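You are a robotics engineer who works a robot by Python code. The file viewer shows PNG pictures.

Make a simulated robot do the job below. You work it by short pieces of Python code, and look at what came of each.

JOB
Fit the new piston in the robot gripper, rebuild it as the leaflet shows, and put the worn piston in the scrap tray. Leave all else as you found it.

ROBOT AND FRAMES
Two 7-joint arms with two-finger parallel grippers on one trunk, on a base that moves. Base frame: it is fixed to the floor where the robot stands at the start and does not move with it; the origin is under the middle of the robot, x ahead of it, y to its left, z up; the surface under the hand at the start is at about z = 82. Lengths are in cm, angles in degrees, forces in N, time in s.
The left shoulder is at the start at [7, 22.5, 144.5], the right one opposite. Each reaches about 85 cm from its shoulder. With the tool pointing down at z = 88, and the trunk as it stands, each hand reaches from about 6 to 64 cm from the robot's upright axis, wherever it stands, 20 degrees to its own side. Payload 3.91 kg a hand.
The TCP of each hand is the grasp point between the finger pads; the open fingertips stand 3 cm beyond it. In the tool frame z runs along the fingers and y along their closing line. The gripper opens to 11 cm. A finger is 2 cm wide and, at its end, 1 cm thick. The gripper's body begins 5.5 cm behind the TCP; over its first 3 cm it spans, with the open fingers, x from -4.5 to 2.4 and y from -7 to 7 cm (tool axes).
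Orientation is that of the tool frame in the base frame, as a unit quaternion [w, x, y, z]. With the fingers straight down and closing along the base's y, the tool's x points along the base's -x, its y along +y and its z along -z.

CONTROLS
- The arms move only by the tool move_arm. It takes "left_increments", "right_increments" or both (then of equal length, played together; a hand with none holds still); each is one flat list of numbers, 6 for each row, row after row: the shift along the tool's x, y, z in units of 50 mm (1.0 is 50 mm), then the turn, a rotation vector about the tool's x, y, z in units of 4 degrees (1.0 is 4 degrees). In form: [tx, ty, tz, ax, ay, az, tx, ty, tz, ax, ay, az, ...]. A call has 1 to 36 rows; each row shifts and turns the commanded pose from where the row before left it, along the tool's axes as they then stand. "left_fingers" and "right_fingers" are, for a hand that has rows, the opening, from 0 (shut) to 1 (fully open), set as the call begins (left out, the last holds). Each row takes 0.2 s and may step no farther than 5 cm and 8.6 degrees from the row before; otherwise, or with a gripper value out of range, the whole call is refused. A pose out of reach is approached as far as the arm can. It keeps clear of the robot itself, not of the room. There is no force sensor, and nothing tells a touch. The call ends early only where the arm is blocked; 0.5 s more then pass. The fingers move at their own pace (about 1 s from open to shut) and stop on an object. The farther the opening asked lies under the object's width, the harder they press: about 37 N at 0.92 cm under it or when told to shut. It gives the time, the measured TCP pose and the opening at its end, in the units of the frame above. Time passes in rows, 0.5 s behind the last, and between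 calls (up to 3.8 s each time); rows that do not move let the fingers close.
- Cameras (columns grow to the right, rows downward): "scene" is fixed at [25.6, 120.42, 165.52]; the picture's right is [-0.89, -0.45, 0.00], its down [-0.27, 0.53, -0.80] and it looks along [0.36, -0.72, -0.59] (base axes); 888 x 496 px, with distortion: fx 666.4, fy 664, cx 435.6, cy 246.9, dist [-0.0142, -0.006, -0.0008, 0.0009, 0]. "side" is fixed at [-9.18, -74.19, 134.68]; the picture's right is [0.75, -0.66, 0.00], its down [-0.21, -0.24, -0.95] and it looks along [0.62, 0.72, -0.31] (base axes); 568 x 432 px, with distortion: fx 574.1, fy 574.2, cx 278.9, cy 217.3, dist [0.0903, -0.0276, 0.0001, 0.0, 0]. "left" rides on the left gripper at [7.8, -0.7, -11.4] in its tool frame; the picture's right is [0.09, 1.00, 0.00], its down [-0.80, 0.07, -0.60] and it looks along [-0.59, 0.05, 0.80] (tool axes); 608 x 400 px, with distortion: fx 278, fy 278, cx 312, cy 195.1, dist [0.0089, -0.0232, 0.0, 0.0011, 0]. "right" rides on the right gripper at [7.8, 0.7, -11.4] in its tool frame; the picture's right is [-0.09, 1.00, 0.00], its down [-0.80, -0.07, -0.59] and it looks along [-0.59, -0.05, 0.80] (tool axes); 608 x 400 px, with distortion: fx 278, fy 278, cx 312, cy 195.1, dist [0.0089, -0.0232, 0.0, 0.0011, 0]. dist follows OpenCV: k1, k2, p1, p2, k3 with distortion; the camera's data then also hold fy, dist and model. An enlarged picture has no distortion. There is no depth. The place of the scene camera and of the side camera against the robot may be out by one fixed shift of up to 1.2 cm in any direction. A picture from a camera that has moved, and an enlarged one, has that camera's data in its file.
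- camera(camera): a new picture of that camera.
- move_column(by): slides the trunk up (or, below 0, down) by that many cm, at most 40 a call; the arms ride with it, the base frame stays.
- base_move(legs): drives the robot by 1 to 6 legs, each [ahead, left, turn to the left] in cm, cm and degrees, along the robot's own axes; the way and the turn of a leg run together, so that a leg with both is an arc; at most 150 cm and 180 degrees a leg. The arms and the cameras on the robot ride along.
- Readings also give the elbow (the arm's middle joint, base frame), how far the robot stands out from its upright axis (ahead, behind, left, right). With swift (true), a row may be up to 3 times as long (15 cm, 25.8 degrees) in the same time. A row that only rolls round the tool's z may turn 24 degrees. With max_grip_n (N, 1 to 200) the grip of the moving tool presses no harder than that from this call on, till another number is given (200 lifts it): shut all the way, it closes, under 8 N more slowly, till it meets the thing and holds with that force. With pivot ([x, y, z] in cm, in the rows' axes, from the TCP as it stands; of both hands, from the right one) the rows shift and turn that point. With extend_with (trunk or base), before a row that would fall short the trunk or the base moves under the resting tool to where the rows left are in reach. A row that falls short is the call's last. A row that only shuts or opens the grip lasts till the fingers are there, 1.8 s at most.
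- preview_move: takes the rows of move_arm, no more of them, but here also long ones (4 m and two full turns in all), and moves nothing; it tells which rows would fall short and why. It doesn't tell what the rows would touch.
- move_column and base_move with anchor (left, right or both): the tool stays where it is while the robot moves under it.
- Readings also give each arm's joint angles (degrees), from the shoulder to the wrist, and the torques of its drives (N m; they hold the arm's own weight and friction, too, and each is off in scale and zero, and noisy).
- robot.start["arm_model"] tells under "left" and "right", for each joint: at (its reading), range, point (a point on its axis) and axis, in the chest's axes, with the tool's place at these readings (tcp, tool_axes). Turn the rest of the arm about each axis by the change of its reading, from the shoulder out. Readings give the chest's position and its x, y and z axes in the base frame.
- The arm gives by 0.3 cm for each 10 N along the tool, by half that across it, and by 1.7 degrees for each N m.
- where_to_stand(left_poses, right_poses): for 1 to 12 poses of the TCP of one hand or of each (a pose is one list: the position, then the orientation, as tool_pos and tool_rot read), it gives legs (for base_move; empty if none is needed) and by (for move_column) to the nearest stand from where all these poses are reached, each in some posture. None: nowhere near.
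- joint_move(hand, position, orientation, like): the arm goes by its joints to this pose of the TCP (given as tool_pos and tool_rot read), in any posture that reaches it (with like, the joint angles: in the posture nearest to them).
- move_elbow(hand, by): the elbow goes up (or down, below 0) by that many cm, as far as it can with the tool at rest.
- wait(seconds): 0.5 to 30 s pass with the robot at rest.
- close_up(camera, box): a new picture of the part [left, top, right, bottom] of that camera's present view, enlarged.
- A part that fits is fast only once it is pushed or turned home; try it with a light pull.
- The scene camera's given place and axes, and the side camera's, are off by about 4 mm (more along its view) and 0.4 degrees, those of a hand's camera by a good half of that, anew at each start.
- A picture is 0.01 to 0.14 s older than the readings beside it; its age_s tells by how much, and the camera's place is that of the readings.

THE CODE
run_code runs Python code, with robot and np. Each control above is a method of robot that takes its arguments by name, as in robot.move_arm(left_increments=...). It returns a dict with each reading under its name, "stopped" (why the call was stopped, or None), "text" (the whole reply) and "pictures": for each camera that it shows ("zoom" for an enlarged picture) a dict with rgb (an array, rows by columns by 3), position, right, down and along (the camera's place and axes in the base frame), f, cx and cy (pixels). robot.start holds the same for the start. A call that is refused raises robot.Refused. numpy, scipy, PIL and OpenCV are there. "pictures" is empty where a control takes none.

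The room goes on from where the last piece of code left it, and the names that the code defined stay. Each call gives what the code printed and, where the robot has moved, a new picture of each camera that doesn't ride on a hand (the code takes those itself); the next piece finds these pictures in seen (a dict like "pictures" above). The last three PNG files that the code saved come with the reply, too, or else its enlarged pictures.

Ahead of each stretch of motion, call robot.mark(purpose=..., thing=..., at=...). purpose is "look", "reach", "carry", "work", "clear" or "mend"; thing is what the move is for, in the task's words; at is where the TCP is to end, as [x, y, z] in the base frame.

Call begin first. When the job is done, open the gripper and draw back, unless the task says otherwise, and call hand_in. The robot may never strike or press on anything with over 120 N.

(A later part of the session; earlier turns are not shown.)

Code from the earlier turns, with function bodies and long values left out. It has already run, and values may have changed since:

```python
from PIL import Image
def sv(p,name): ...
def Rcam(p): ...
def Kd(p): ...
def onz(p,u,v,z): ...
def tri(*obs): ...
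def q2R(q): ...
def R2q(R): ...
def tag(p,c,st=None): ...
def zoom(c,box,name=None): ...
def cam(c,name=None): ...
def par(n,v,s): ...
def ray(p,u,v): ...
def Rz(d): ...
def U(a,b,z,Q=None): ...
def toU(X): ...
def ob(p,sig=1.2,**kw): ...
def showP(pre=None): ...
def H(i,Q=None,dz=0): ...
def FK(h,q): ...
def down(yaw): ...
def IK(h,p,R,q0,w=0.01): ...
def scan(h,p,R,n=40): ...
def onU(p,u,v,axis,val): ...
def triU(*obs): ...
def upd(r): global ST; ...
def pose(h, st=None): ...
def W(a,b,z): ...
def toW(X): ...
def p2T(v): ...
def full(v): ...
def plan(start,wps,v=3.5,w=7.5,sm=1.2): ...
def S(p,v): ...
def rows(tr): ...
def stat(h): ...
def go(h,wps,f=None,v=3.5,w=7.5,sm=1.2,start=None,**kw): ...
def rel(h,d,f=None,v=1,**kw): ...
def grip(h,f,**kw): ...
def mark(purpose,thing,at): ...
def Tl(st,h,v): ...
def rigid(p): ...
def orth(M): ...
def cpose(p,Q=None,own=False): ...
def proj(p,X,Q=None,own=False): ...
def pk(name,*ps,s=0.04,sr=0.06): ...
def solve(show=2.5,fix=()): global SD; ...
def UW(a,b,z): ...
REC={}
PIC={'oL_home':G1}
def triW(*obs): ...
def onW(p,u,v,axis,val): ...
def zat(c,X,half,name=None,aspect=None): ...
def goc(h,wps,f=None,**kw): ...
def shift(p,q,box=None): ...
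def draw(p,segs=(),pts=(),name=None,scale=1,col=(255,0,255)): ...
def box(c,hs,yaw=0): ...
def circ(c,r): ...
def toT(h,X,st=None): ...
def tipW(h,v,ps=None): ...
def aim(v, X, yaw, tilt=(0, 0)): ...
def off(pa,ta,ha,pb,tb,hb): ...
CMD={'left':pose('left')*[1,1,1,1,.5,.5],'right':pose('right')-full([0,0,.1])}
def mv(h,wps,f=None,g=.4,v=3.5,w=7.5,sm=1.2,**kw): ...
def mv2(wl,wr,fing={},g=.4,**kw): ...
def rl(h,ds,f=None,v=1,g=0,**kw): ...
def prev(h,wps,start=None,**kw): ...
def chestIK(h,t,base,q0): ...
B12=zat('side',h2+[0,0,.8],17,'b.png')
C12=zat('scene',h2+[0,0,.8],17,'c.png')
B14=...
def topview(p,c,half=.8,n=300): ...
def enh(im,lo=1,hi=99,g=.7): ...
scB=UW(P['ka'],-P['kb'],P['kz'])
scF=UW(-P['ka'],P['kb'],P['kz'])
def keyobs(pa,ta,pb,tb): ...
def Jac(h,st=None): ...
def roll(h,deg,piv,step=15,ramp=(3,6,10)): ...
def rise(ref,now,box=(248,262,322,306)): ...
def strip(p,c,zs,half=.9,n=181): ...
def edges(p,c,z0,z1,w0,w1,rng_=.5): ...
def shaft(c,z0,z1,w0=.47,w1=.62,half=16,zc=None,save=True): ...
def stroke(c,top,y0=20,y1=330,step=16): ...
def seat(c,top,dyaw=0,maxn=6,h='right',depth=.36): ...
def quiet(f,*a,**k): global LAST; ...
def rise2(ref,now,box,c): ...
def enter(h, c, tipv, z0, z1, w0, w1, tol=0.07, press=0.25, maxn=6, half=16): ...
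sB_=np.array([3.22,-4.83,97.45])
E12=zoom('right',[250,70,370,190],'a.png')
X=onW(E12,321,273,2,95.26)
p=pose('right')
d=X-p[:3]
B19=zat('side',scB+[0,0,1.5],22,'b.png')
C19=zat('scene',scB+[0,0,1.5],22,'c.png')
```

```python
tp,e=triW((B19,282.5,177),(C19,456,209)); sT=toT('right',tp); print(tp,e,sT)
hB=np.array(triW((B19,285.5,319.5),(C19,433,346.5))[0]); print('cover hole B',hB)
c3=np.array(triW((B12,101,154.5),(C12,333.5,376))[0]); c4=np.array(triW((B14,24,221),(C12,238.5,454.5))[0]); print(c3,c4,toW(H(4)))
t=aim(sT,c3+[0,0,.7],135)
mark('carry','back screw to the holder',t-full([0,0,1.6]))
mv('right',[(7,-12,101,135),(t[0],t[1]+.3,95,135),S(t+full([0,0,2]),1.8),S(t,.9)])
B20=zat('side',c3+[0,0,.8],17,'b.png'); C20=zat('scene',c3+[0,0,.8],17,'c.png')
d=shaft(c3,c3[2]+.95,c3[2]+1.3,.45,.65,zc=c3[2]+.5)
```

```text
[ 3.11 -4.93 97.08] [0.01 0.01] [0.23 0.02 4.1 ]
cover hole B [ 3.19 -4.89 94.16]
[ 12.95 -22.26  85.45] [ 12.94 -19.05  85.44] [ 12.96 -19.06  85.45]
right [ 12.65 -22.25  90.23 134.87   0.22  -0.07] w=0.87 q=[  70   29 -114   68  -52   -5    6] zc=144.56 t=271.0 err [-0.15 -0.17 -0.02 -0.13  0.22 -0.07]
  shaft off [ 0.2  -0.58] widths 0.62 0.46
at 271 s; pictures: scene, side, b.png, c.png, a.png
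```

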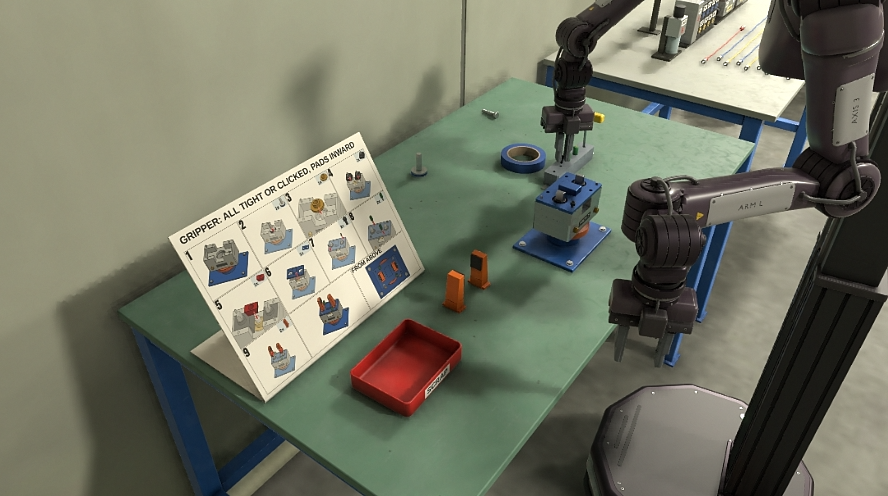

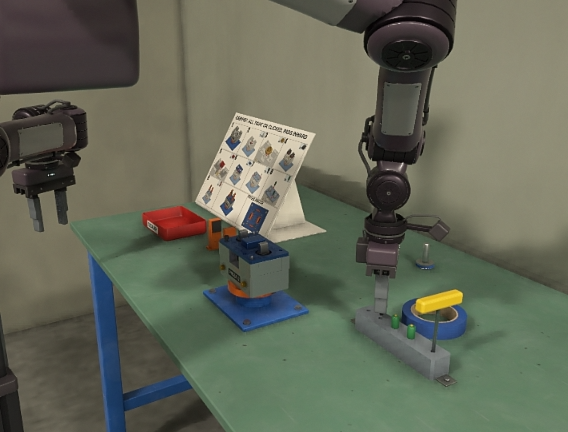

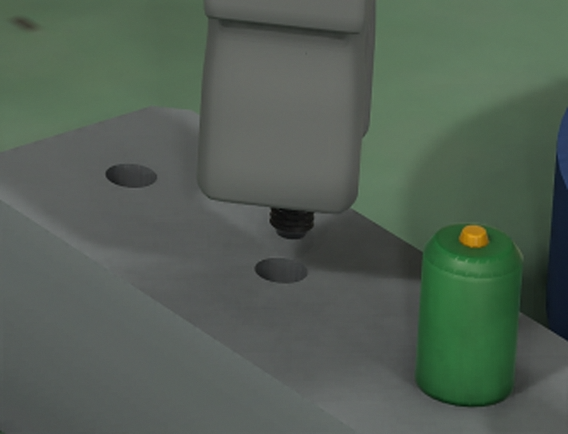

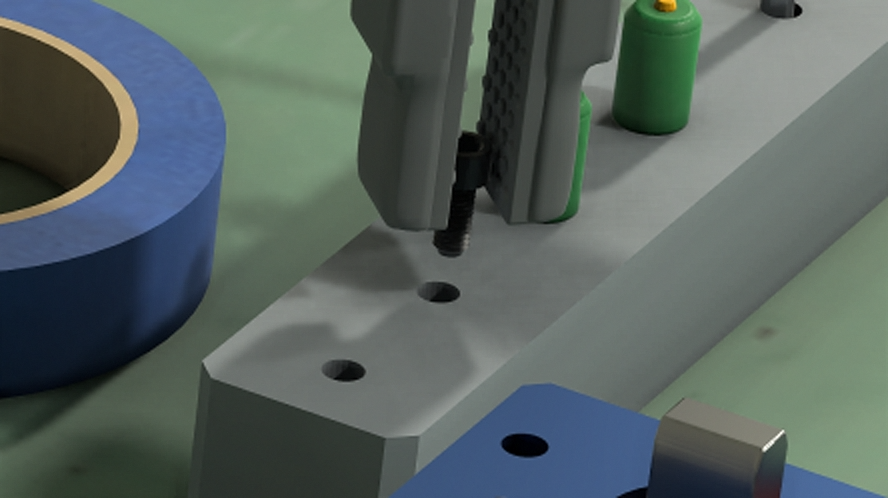

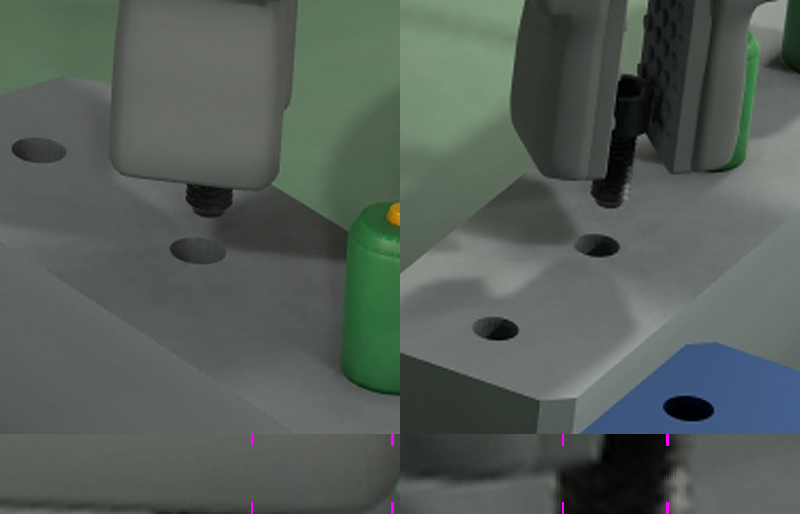

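```python
class Trk:
    def __init__(s,X,half,bs,bc,tipd,refs=None):
        s.X=np.array(X,float);s.half=half;s.b=[bs,bc];s.ref=refs or s.pics();s.d0=np.array(tipd,float)
    def pics(s): return [zat('side',s.X,s.half),zat('scene',s.X,s.half)]
    def d(s,save='a.png'):
        ps=s.pics();A=[];y=[];cs=[]
        for r,p,b in zip(s.ref,ps,s.b):
            sh,c=shift(r,p,b); cs.append(c); u0=proj(p,W(*s.X)); A.append(np.array([proj(p,W(*(s.X+e)))-u0 for e in np.eye(3)]).T); y.append(sh)
        A=np.vstack(A);y=np.concatenate(y);m=np.linalg.lstsq(A,y,rcond=None)[0]; s.res=np.abs(A@m-y).max(); s.c=min(cs)
        if save: Image.fromarray(np.hstack([ps[0]['rgb'][:434,84:484],ps[1]['rgb'][32:466,244:644]])).save(save)
        s.last=ps; d=s.d0-m; print(f'  to hole {d} match {cs} res {s.res:.1f}')
        if s.c<.6 or s.res>3: raise RuntimeError('tracking lost')
        return d
def start_in(h,T,tol=.06,hover=.15,press=.25,maxn=5):
    # T.d(): vector from the tip to the hole's mouth
    d=T.d0
    rl(h,[S((d[0]*.75,d[1]*.75,d[2]+hover+.05),.3)]); d=T.d()
    for i in range(3):
        if np.linalg.norm(d[:2])<tol+.02: break
        rl(h,[S((d[0]*.8,d[1]*.8,0),.12)]); d=T.d()
    rl(h,[S((d[0]*.5,d[1]*.5,d[2]-press),.2)]); d=T.d()
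    for i in range(maxn):
        if d[2]>press*.55 or np.linalg.norm(d[:2])<tol: return d
        rl(h,[S((d[0]*.8,d[1]*.8,0),.06)]); d=T.d()
    return d
d=off(B20,(291.5,233),(281,270.5),C20,(450.5,250),(438.5,292))
T=Trk(c3+[0,0,.8],17,(195,5,375,190),(355,40,600,215),d,[B20,C20])
d=start_in('right',T)
```

```text
tip [ 12.91 -22.47  86.14] [0.02 0.02] hole [ 12.95 -22.26  85.45] [0. 0.] d [ 0.03  0.21 -0.69]
right [ 13.04 -21.96  89.76 134.87   0.07  -0.14] w=0.87 q=[  69   28 -114   66  -52   -4    6] zc=144.56 t=271.9 err [ 0.28  0.03  0.01 -0.08 -0.01 -0.12]
  to hole [-0.14 -0.01 -0.24] match [0.98, 0.93] res 0.2
right [ 12.81 -22.17  89.78 134.87   0.07  -0.14] w=0.87 q=[  69   29 -114   67  -52   -5    6] zc=144.56 t=272.7 err [ 0.15 -0.17  0.03 -0.08 -0.01 -0.12]
  to hole [ 0.07  0.04 -0.17] match [0.94, 0.95] res 0.3
right [ 12.8  -22.11  89.33 134.87   0.07  -0.14] w=0.87 q=[  69   28 -114   66  -51   -4    6] zc=144.56 t=273.8 err [ 0.11 -0.13 -0.   -0.08 -0.01 -0.12]
  to hole [ 0.07 -0.02  0.19] match [0.82, 0.93] res 0.0
at 274 s; pictures: scene, side, a.png
```

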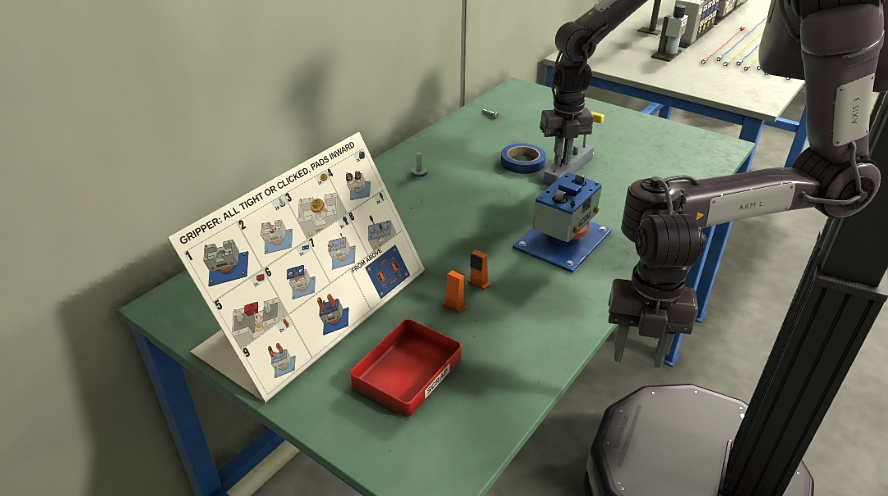

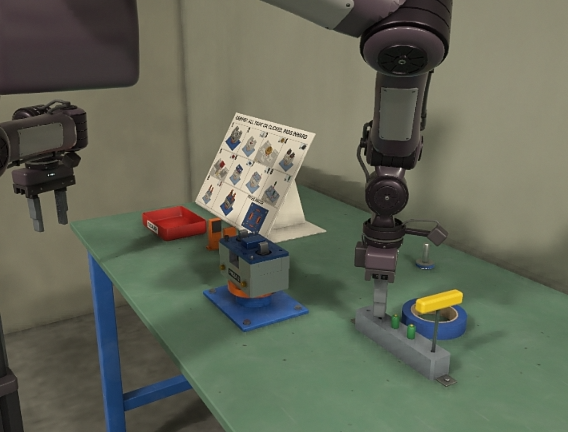

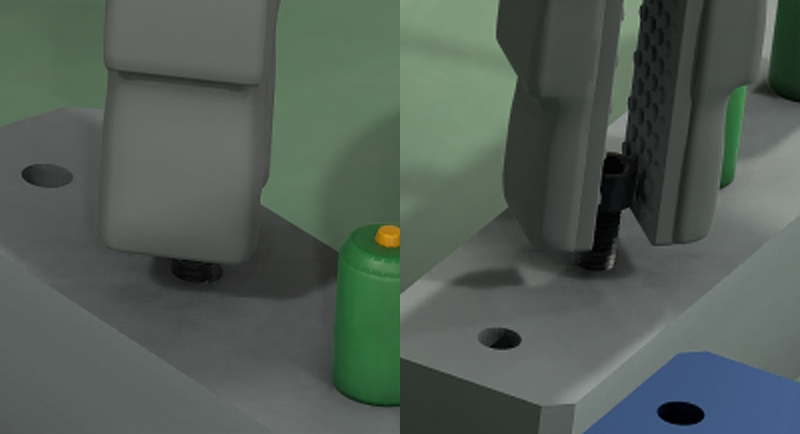

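```python
rl('right',[S((.04,0,-.85),.4)]); d=T.d(); REC['scB_park']=pose('right')
p=CMD['right'].copy()
mark('clear','back screw',p+full([0,0,5])); grip('right',2.0)
sF_=np.array([-3.27,4.75,97.4])
mark('reach','front screw',sF_)
mv('right',[S(p+full([0,0,3]),1.5),(p[0]-1,p[1]+2,98,135),(6,-10,101.2,135),(sF_[0],sF_[1],101.3,135),S((sF_[0],sF_[1],100.6,135),1.2),S((sF_[0],sF_[1],99.0,135),.7)])
E12=zoom('right',[250,70,370,190],'a.png'); zat('side',c3+[0,0,.8],20,'b.png'); C18=zat('scene',scF+[0,0,1],22,'c.png')
```

```text
right [ 12.77 -22.08  88.55 134.87   0.07  -0.14] w=0.87 q=[  68   27 -114   64  -50   -4    5] zc=144.57 t=274.8 err [ 0.04 -0.11  0.07 -0.08 -0.01 -0.12]
  to hole [0.07 0.08 1.06] match [0.55, 0.87] res 0.7
Traceback (most recent call last):
  File "code87", line 2, in <module>
    rl('right',[S((.04,0,-.85),.4)]); d=T.d(); REC['scB_park']=pose('right')
                                        ~~~^^
  File "code86", line 13, in d
    if s.c<.6 or s.res>3: raise RuntimeError('tracking lost')
                          ^^^^^^^^^^^^^^^^^^^^^^^^^^^^^^^^^^^
RuntimeError: tracking lost
at 275 s; pictures: scene, side, a.png
```

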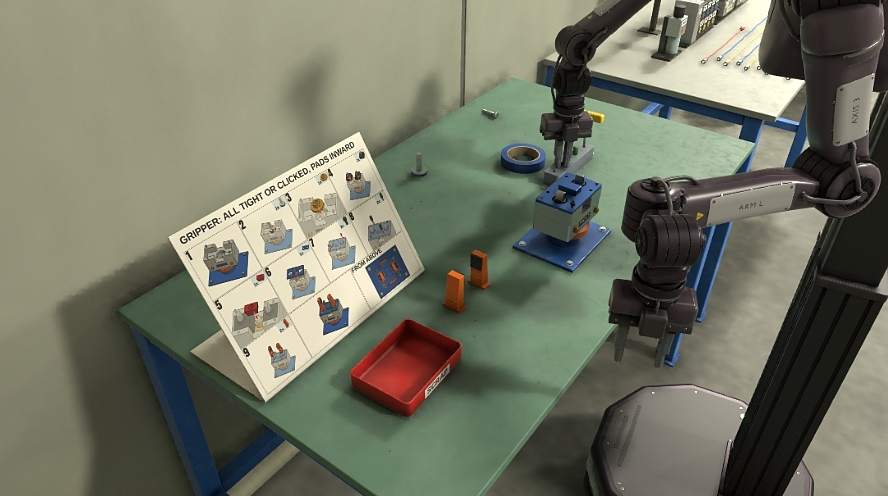

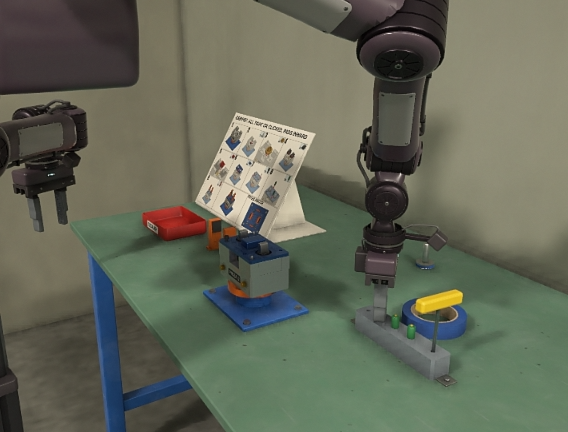

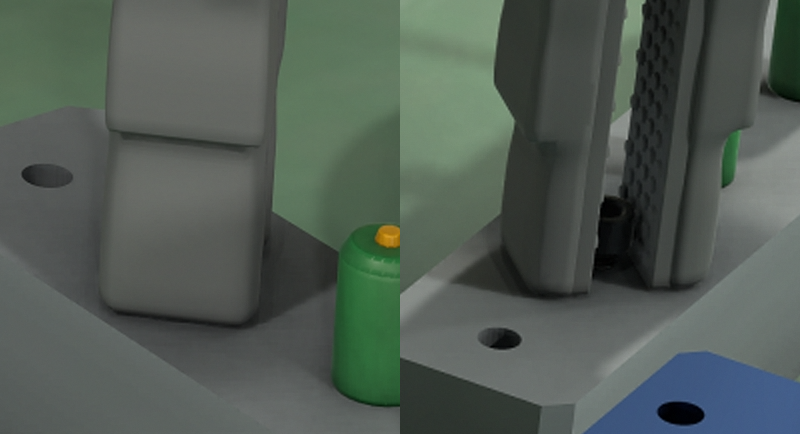

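```python
REC['scB_park']=pose('right')
p=CMD['right'].copy()
mark('clear','back screw',p+full([0,0,5])); grip('right',2.0)
sF_=np.array([-3.27,4.75,97.4])
mark('reach','front screw',sF_)
mv('right',[S(p+full([0,0,3]),1.5),(p[0]-1,p[1]+2,98,135),(6,-10,101.2,135),(sF_[0],sF_[1],101.3,135),S((sF_[0],sF_[1],100.6,135),1.2),S((sF_[0],sF_[1],99.0,135),.7)])
E12=zoom('right',[250,70,370,190],'a.png'); zat('side',c3+[0,0,.8],20,'b.png'); C18=zat('scene',scF+[0,0,1],22,'c.png')
```

```text
right [ 12.79 -22.03  88.51 134.87   0.11  -0.03] w=1.96 q=[  68   27 -114   64  -50   -4    5] zc=144.47 t=275.9
right [ -3.07   4.72  99.13 134.87   0.11  -0.03] w=1.96 q=[  73   -4 -106   75  -71  -13   45] zc=144.42 t=279.8 err [ 0.2  -0.03  0.13 -0.13  0.11 -0.03]
at 280 s; pictures: scene, side, a.png, b.png, c.png
```

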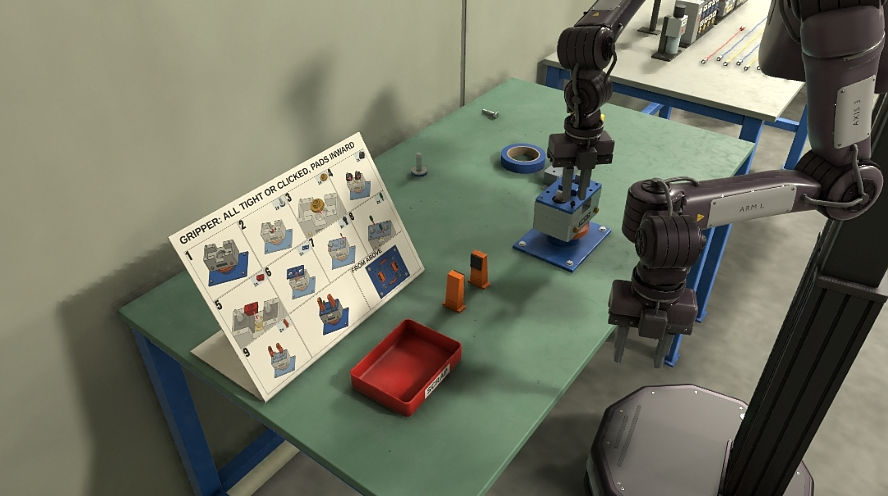

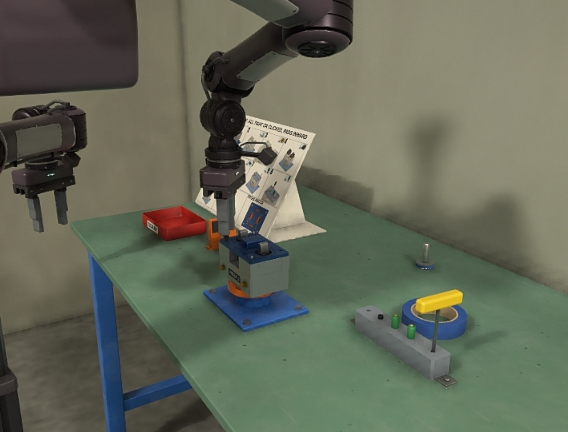

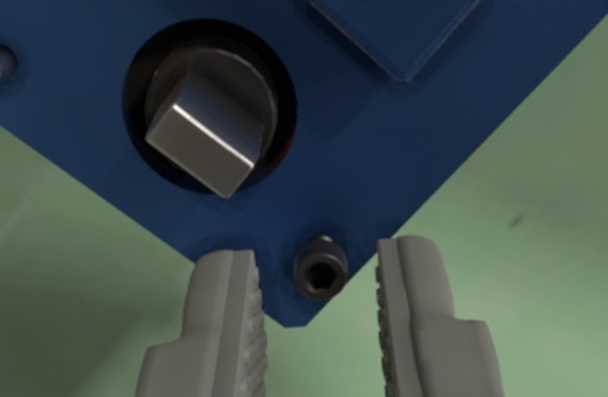

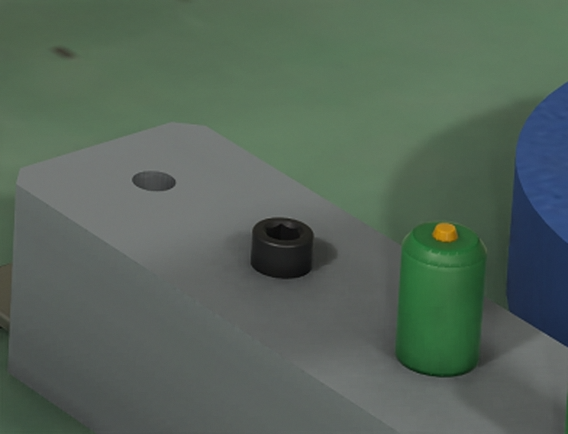

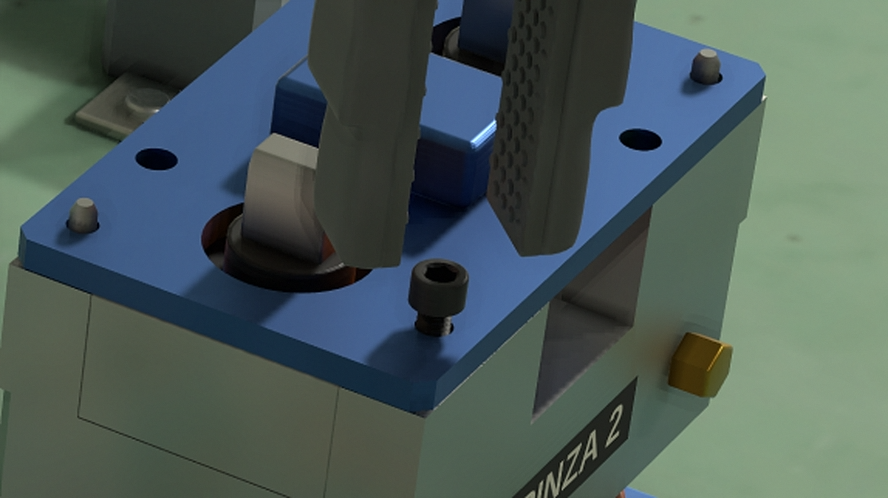

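```python
X=onW(E12,320.5,276,2,95.26); p=pose('right'); print(X); d=X-p[:3]; d[2]=97.42-p[2]; d[0]+=.08; print(d)
rl('right',[S((d[0],d[1],-.7),.6),S(d,.6)],g=.3)
E13=zoom('right',[250,70,370,190],'a.png')
grip('right',0); REC['scF_home']=pose('right'); PIC['scF_home']=zoom('right',[250,70,370,190],'b.png')
mark('work','lift the front screw out',pose('right')+full([0,0,3]))
rl('right',[S((0,0,.5),.25)])
E14=zoom('right',[250,70,370,190],'c.png'); print(shift(PIC['scF_home'],E14,(110,10,300,200)),shift(PIC['scF_home'],E14,(296,280,342,335)))
```

```text
[-3.18  4.82 95.26]
[-0.03  0.09 -1.71]
right [ -3.12   4.99  97.37 134.87   0.11  -0.03] w=1.96 q=[  71   -5 -108   72  -69  -14   44] zc=144.42 t=281.2 err [ 0.1   0.16  0.03 -0.08  0.07 -0.02]
right [ -3.28   5.    97.37 134.87   0.     0.  ] w=0.85 q=[  71   -5 -108   72  -69  -14   44] zc=144.42 t=281.9
right [ -3.18   4.83  97.77 134.87   0.     0.  ] w=0.85 q=[  71   -5 -107   73  -70  -13   44] zc=144.42 t=283.5 err [ 0.01 -0.04 -0.08 -0.06 -0.06  0.02]
(array([ 5.16, -1.03]), 0.96) (array([-0.06, -0.02]), 0.99)
at 284 s; pictures: scene, side, a.png, b.png, c.png
```

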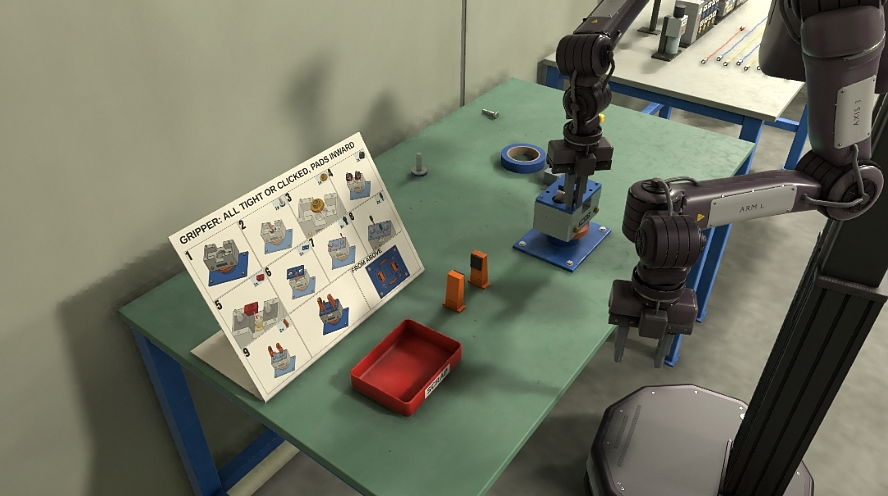

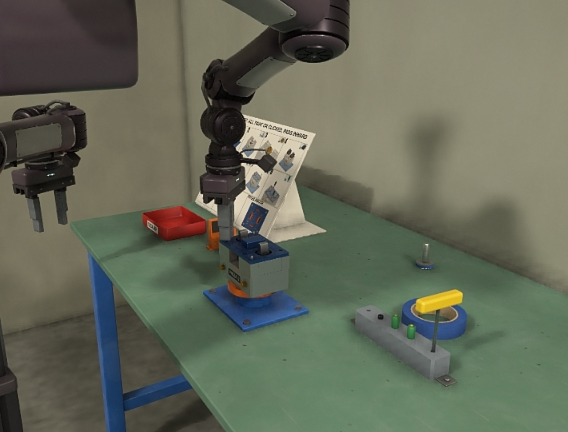

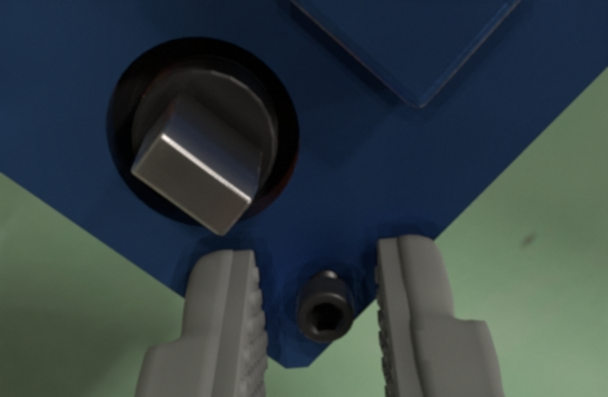

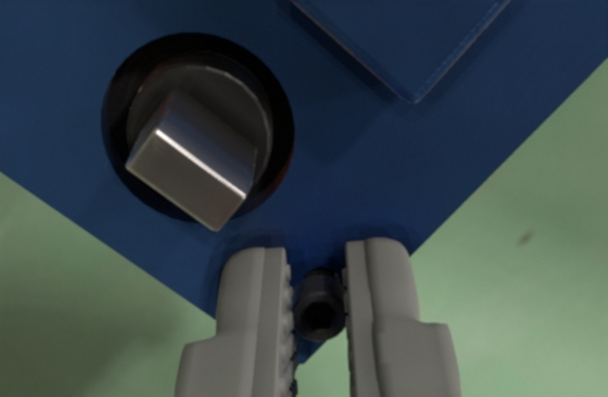

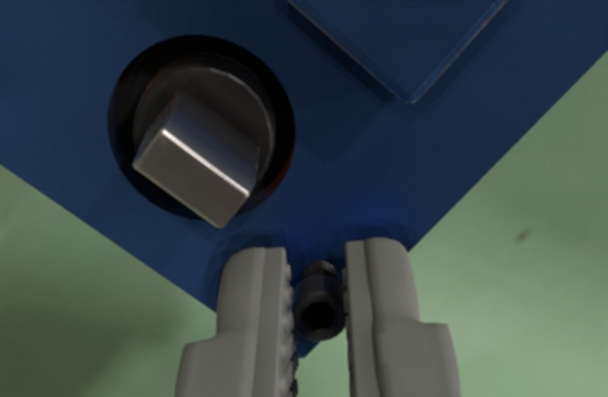

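```python
rl('right',[S((0,0,1.2),.5),S((0,0,3.6),1)],g=.3)
E15=zoom('right',[250,70,370,190],'a.png'); sh=shift(PIC['scF_home'],E15,(296,280,342,335)); print(sh)
B19=zat('side',scF+[0,0,1.5],22); C19=zat('scene',scF+[0,0,1.5],22,'a.png')
if abs(sh[0]).max()<4:
    sT=np.array([0.0,0,4.1]); t=aim(sT,c4+[0,0,.7],135)
    mark('carry','front screw to the holder',t-full([0,0,1.7]))
    mv('right',[(7,-10,101.5,135),(t[0],t[1]+.3,95,135),S(t+full([0,0,2]),1.8),S(t,.7)])
    B20=zat('side',c4+[0,0,.8],17,'b.png'); C20=zat('scene',c4+[0,0,.8],17,'c.png')
```

```text
right [ -3.23   4.67 101.41 134.61  -0.18   0.18] w=0.85 q=[  74   -4 -104   78  -74  -13   47] zc=144.42 t=285.2 err [-0.04 -0.21 -0.04 -0.31 -0.25  0.2 ]
(array([-0.58,  1.87]), 0.7)
right [ 12.91 -19.16  90.17 134.87  -0.11   0.03] w=0.85 q=[  69   24 -113   64  -53   -4    8] zc=144.64 t=289.0 err [-0.03 -0.11 -0.07 -0.13 -0.11  0.03]
at 289 s; pictures: scene, side, a.png, b.png, c.png
```

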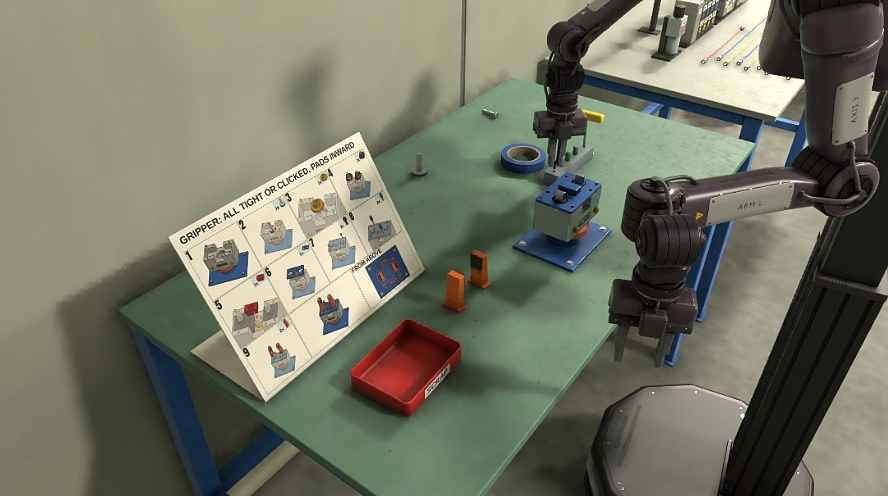

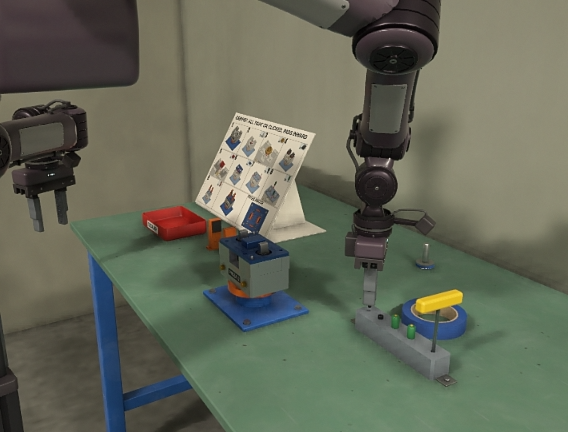

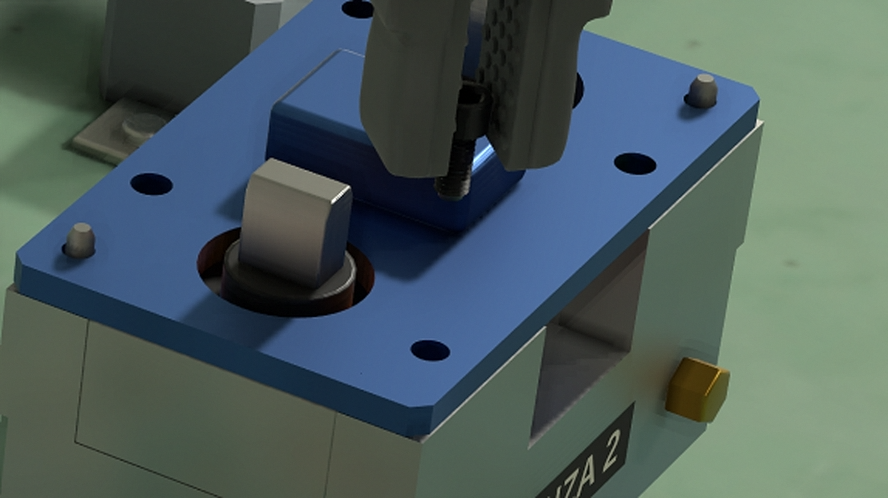

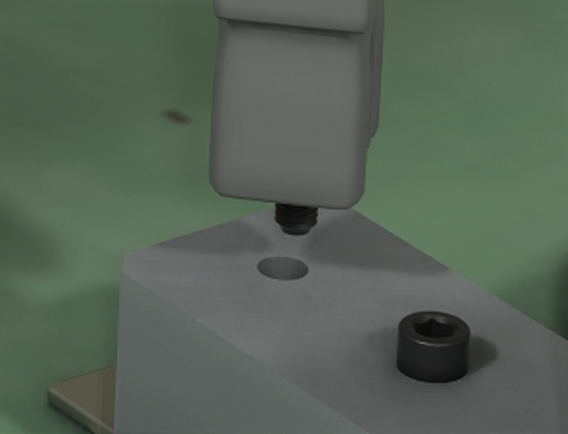

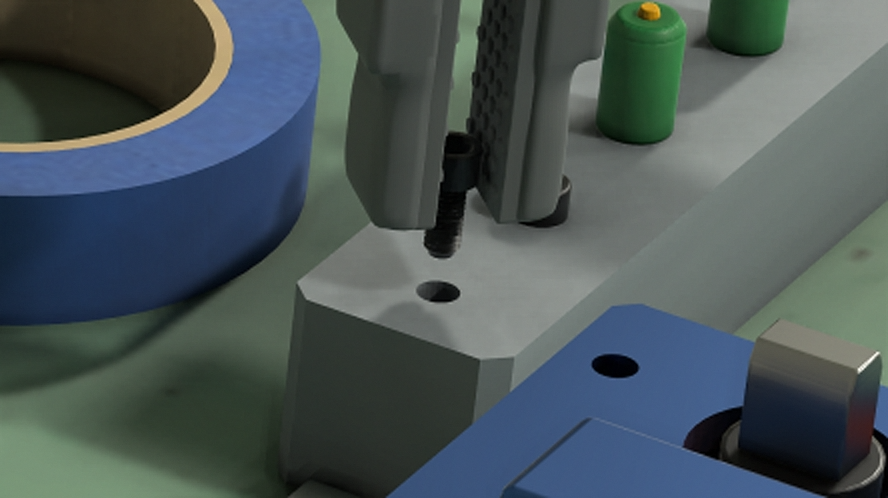

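```python
d=off(B20,(296,229),(283,268),C20,(441.3,251.5),(438,291.5))
T=Trk(c4+[0,0,.8],17,(205,5,385,150),(345,40,575,200),d,[B20,C20])
d=start_in('right',T)
```

```text
tip [ 13.04 -19.19  86.1 ] [0.01 0.01] hole [ 12.96 -19.06  85.45] [0. 0.] d [-0.09  0.13 -0.65]
right [ 12.96 -18.89  89.66 134.87  -0.07   0.14] w=0.85 q=[  69   23 -113   63  -53   -4    8] zc=144.64 t=289.9 err [ 0.1   0.1  -0.1  -0.08 -0.03  0.13]
  to hole [-0.08 -0.   -0.18] match [0.99, 0.95] res 0.9
right [ 13.01 -18.86  89.22 134.87  -0.07   0.14] w=0.85 q=[  68   23 -114   62  -53   -4    8] zc=144.64 t=290.8 err [ 0.18  0.13 -0.11 -0.08 -0.03  0.13]
  to hole [ 0.   -0.05  0.32] match [0.98, 0.92] res 0.8
at 291 s; pictures: scene, side, a.png
```

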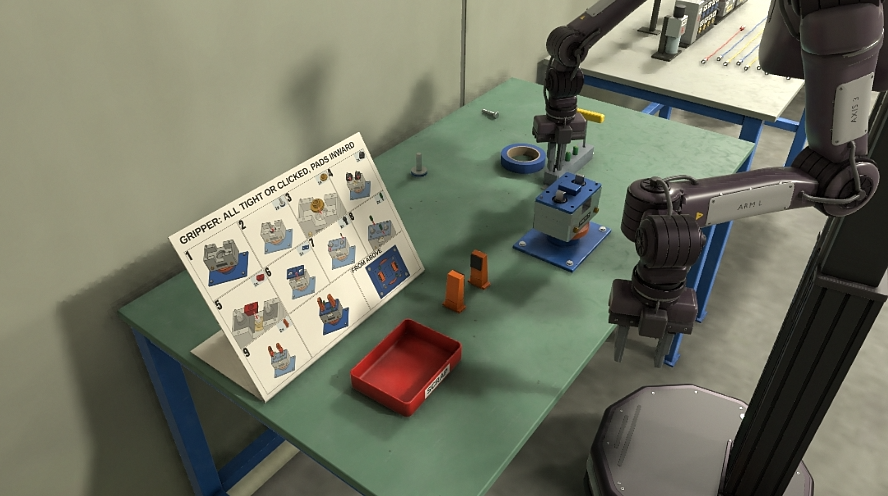

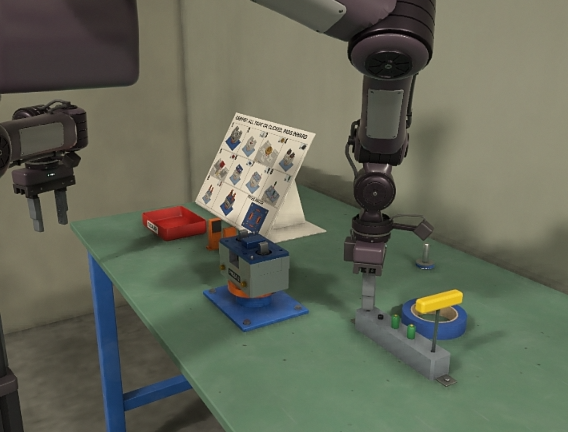

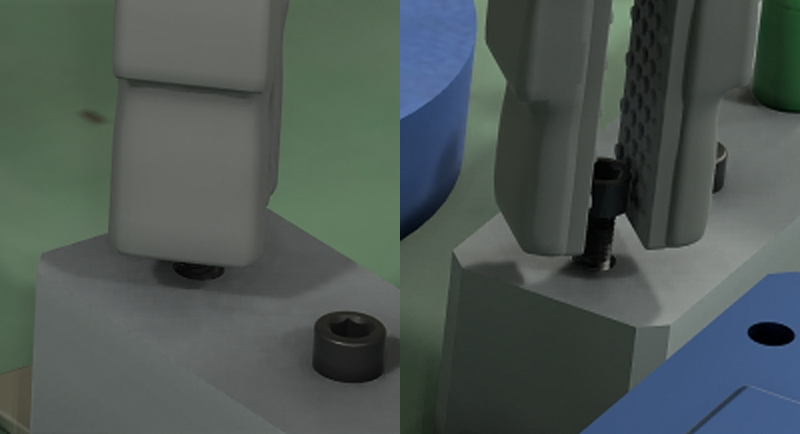

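```python
rl('right',[S((0,-.03,-.7),.4)]); REC['scF_park']=pose('right')
p=CMD['right'].copy()
mark('clear','front screw',p+full([0,0,5])); grip('right',2.0)
wr=[S(p+full([0,0,3]),1.5),(p[0]-2,p[1]-2,100,135),(5,-34,105,135)]
wl=[(-22,24,100,105),(-4,5,102,92),S((-.05,0,101.5,90),2),S((-.05,0,99.5,90),.9)]
mv('right',wr[:2],g=.3)
print(prev('right',wr[2:])); print(prev('left',wl[:2]))
mark('reach','cover of the gripper',(0,0,97.4))
mv2(wl,wr[2:],{'left':5.4})
A6=zoom('left',[200,20,420,200],'a.png'); B21=zoom('side',[210,200,300,275],'b.png'); C21=zoom('scene',[520,155,620,225],'c.png')
```

```text
right [ 13.01 -18.84  88.64 134.87  -0.07   0.14] w=0.85 q=[  67   22 -114   60  -52   -4    7] zc=144.64 t=291.6 err [ 0.19  0.18  0.01 -0.08 -0.03  0.13]
right [ 12.91 -18.92  88.55 135.38  -0.11   0.03] w=1.99 q=[  67   22 -114   60  -52   -4    6] zc=144.64 t=292.3
right [ 10.81 -20.84  99.88 135.38  -0.11   0.03] w=1.99 q=[  80   37 -111   88  -63   -7   16] zc=144.43 t=294.0 err [-0.01  0.18 -0.12  0.38 -0.11  0.03]
every row is in reach
every row is in reach
left [ 0.07 -0.34 99.56 90.17  0.15  0.18] w=5.42 q=[   8    4  -44   95   45 -102   79] zc=144.44 t=298.7 err [ 0.12 -0.34  0.06  0.17  0.15  0.18]
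right [  4.91 -33.93 105.12 134.71   0.22  -0.07] w=1.99 q=[  87   66 -113  110  -66  -10    8] zc=144.44 t=298.7 err [-0.09  0.07  0.12 -0.29  0.22 -0.07]
at 299 s; pictures: scene, side, a.png, b.png, c.png
```

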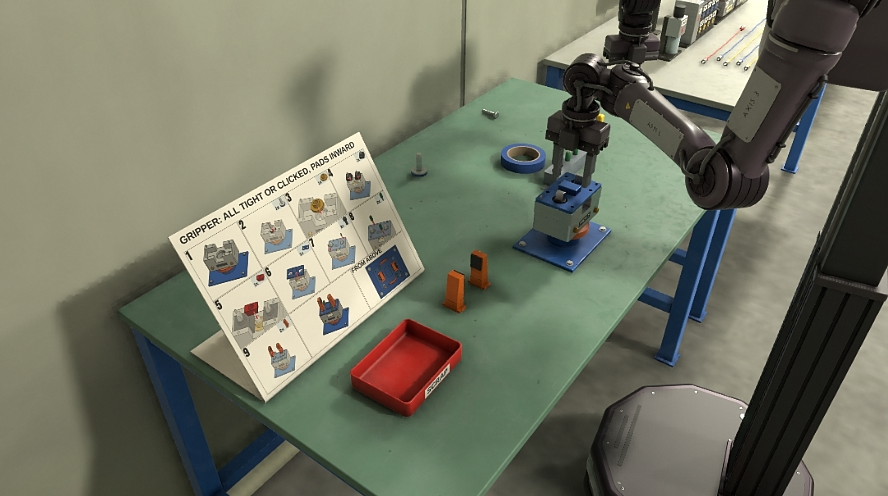

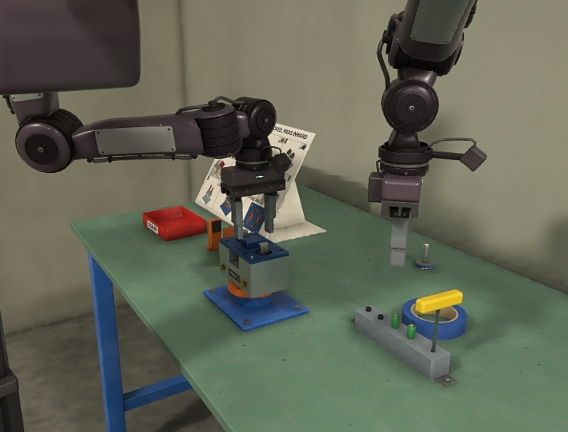

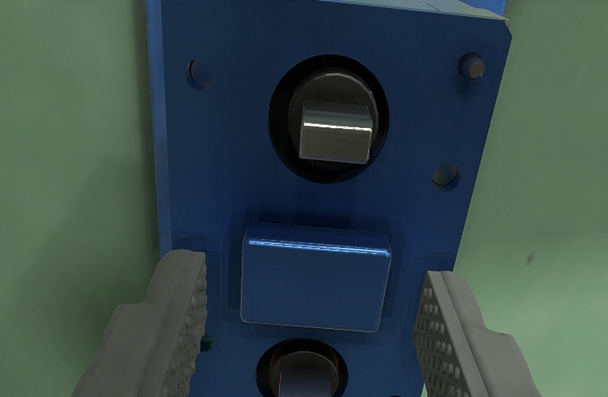

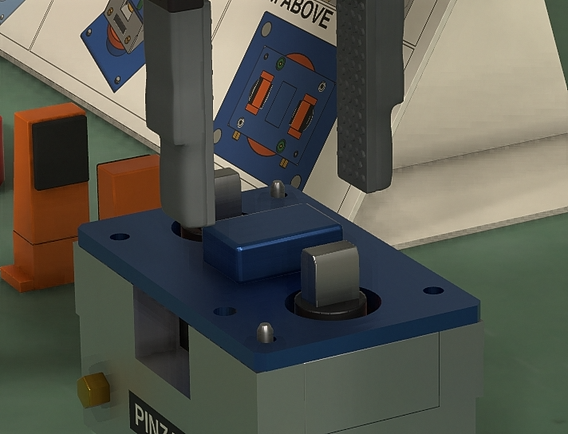

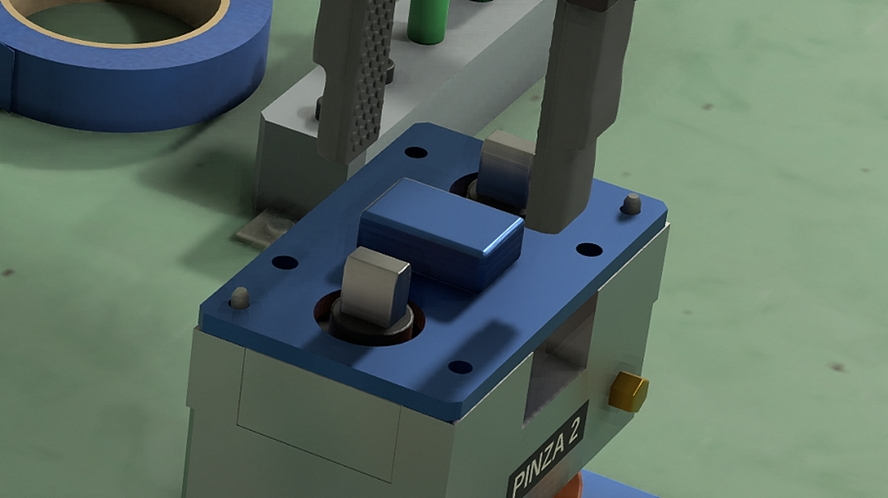

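```python
cs=np.array([onW(A6,*uv,2,95.4) for uv in [(242,240),(391,251),(381,332),(240,323)]]); print(cs,cs.mean(0))
p=pose('left'); d=cs.mean(0)-p[:3]; d[2]=97.33-p[2]; print(d)
rl('left',[S((d[0]*.8,d[1]*.8,-1),.7),S((d[0]*.8,d[1]*.8,d[2]),.7)],g=.4)
A7=zoom('left',[200,20,420,200],'a.png')
grip('left',0); REC['cov_home']=pose('left'); PIC['cov_home']=zoom('left',[200,20,420,200],'b.png')
mark('work','lift the cover off',pose('left')+full([0,0,4]))
rl('left',[S((0,0,1.4),.35),S((0,0,4.2),.9)],g=.3)
A8=zoom('left',[200,20,420,200],'c.png'); B22=zoom('side',[210,200,300,275]); C22=zoom('scene',[520,155,620,225])
```

```text
[[ 2.02 -1.15 95.4 ]
 [-1.97 -1.19 95.4 ]
 [-2.11  1.35 95.4 ]
 [ 2.01  1.4  95.4 ]] [-0.01  0.1  95.4 ]
[-0.09  0.44 -2.23]
left [ 0.02 -0.01 97.29 90.17  0.15  0.18] w=5.42 q=[  6   2 -42  92  45 -97  77] zc=144.44 t=300.1 err [ 0.09 -0.22 -0.    0.1   0.09  0.11]
left [ 0.06  0.03 97.32 90.17  0.06  0.25] w=3.96 q=[  6   2 -41  92  45 -97  77] zc=144.44 t=301.5
left [ -0.02   0.12 101.65  90.17   0.     0.  ] w=3.96 q=[   9    6  -45   98   45 -105   80] zc=144.44 t=303.7 err [ 0.01 -0.01  0.16  0.06 -0.09 -0.11]
at 304 s; pictures: scene, side, a.png, b.png, c.png
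```

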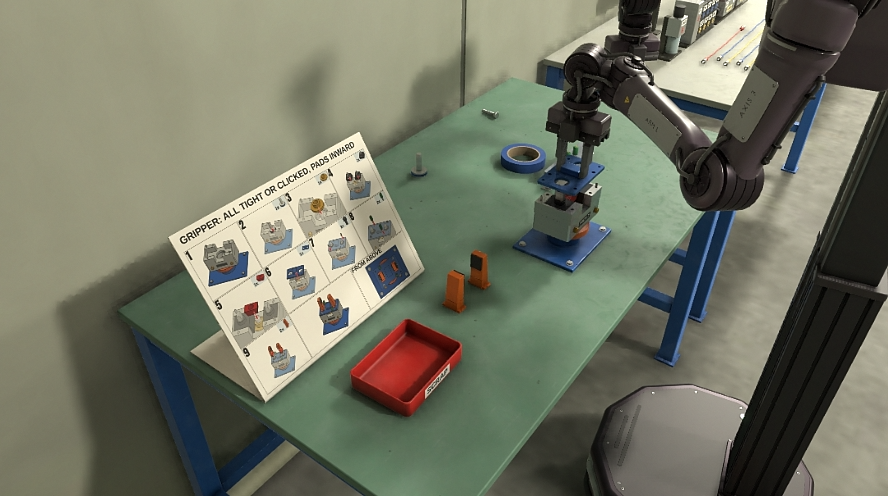

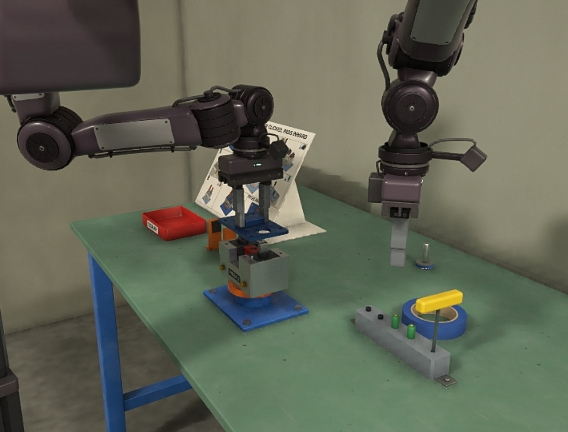

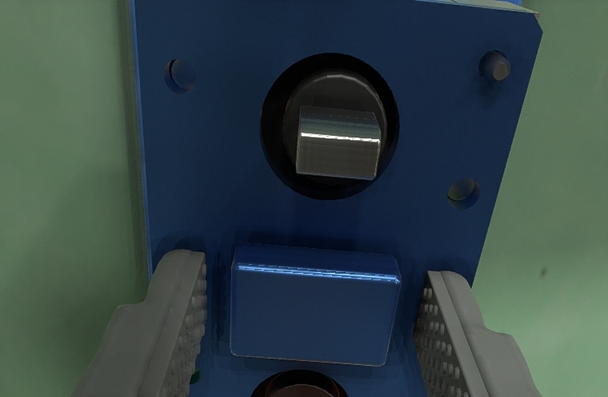

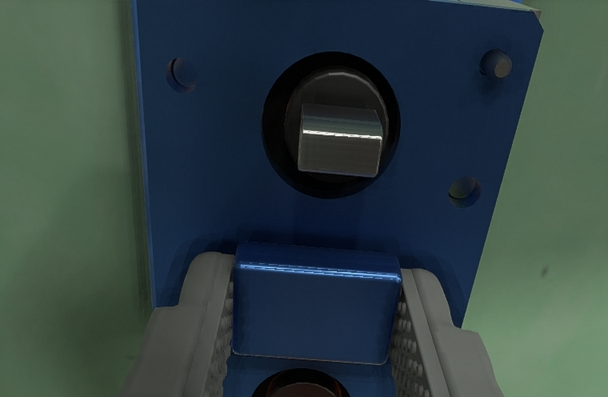

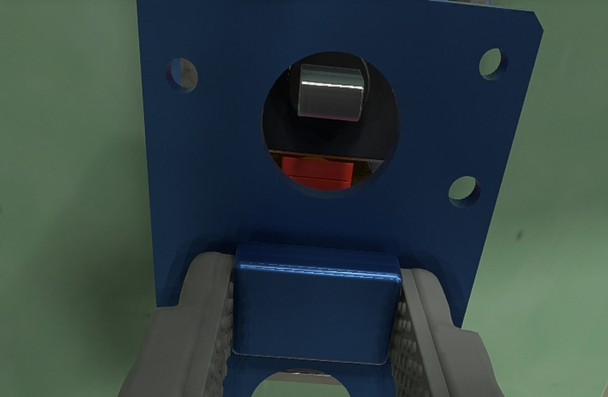

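```python
sv(B22,'a.png')
z=82.08+3.77
w=[(-2,9,101.7,90),(-10,20,96,90),(-11,21,91,90),S((-11,21,z+1,90),1.8),S((-11,21,z-.15,90),.45)]
t=prev('left',w);print(t)
if t.startswith('every'):
    mark('carry','cover to the bench',(-11,21,z)); mv('left',w,g=.2)
    REC['cov_park']=pose('left'); PIC['cov_park']=zoom('left',[200,20,420,200]); zat('scene',(-11,21,84),40,'b.png'); zat('side',(-11,21,84),40,'c.png')
```

```text
every row is in reach
left [-10.88  21.04  85.68  89.76   0.     0.  ] w=3.96 q=[-17  -7   8  94  16 -75  54] zc=144.43 t=307.9 err [ 0.12  0.04 -0.02 -0.24  0.    0.  ]
at 308 s; pictures: scene, side, a.png, b.png, c.png
```

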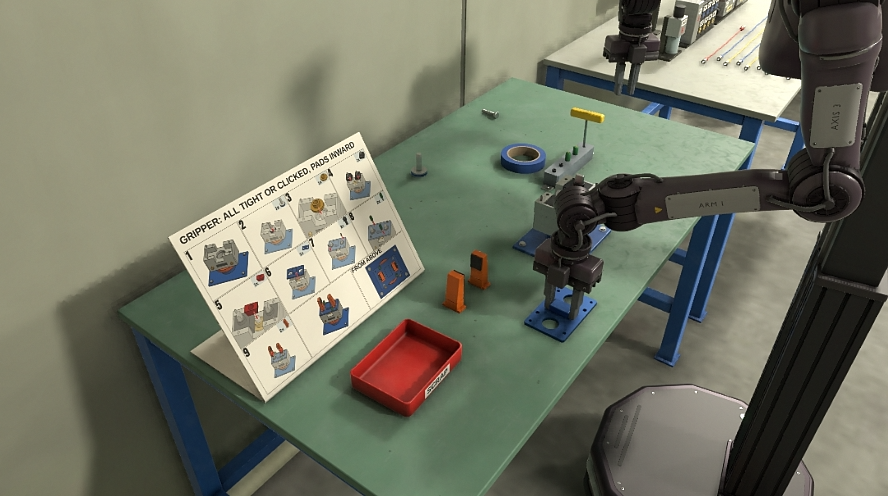

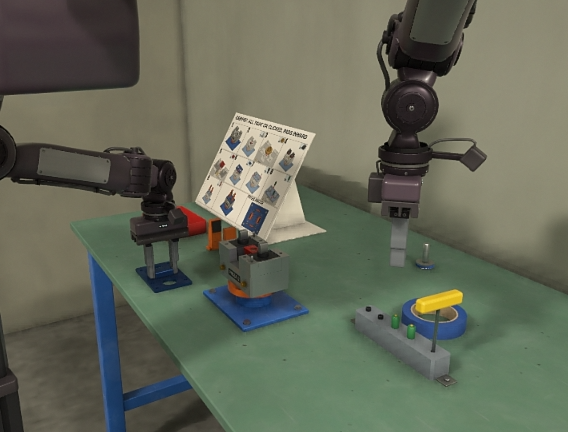

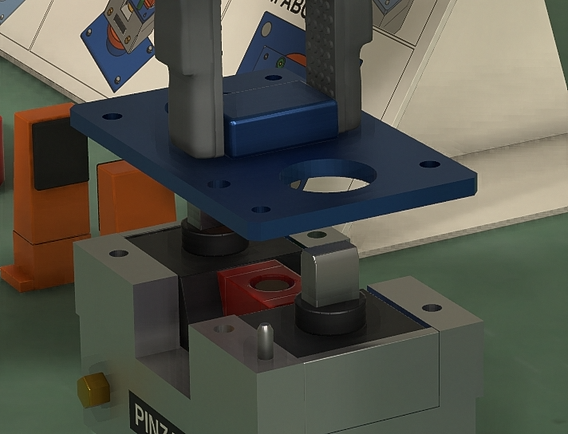

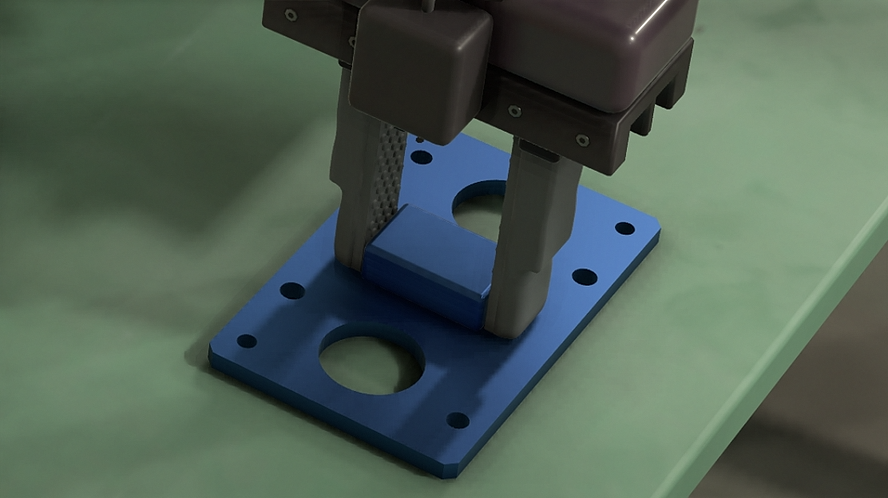

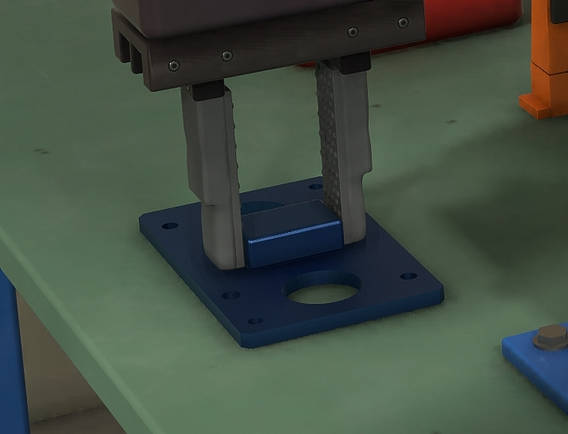

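```python
p=CMD['left'].copy()
mark('clear','cover',p+full([0,0,4])); grip('left',5.2); REC['cov_rel']=pose('left'); PIC['cov_rel']=zoom('left',[200,20,420,200])
mark('reach','red wedge',(0,0,94))
mv('left',[S(p+full([0,0,3]),2),(-9,17,97,90),(-2,5,101.5,90),(0,0,101.5,90),S((0,0,99.8,90),.9)],f=None)
A9=zoom('left',[220,40,400,200],'a.png'); B23=zoom('side',[212,215,298,280],'b.png'); C23=zoom('scene',[520,160,620,225],'c.png')
```

```text
left [-10.85  21.01  85.66  89.76   0.07   0.09] w=5.22 q=[-17  -7   8  94  16 -75  54] zc=144.43 t=309.3
left [-0.07 -0.17 99.75 89.76  0.07  0.09] w=5.22 q=[   4    2  -38   98   25 -101   92] zc=144.48 t=312.2 err [-0.07 -0.17 -0.05 -0.24  0.07  0.09]
at 312 s; pictures: scene, side, a.png, b.png, c.png
```

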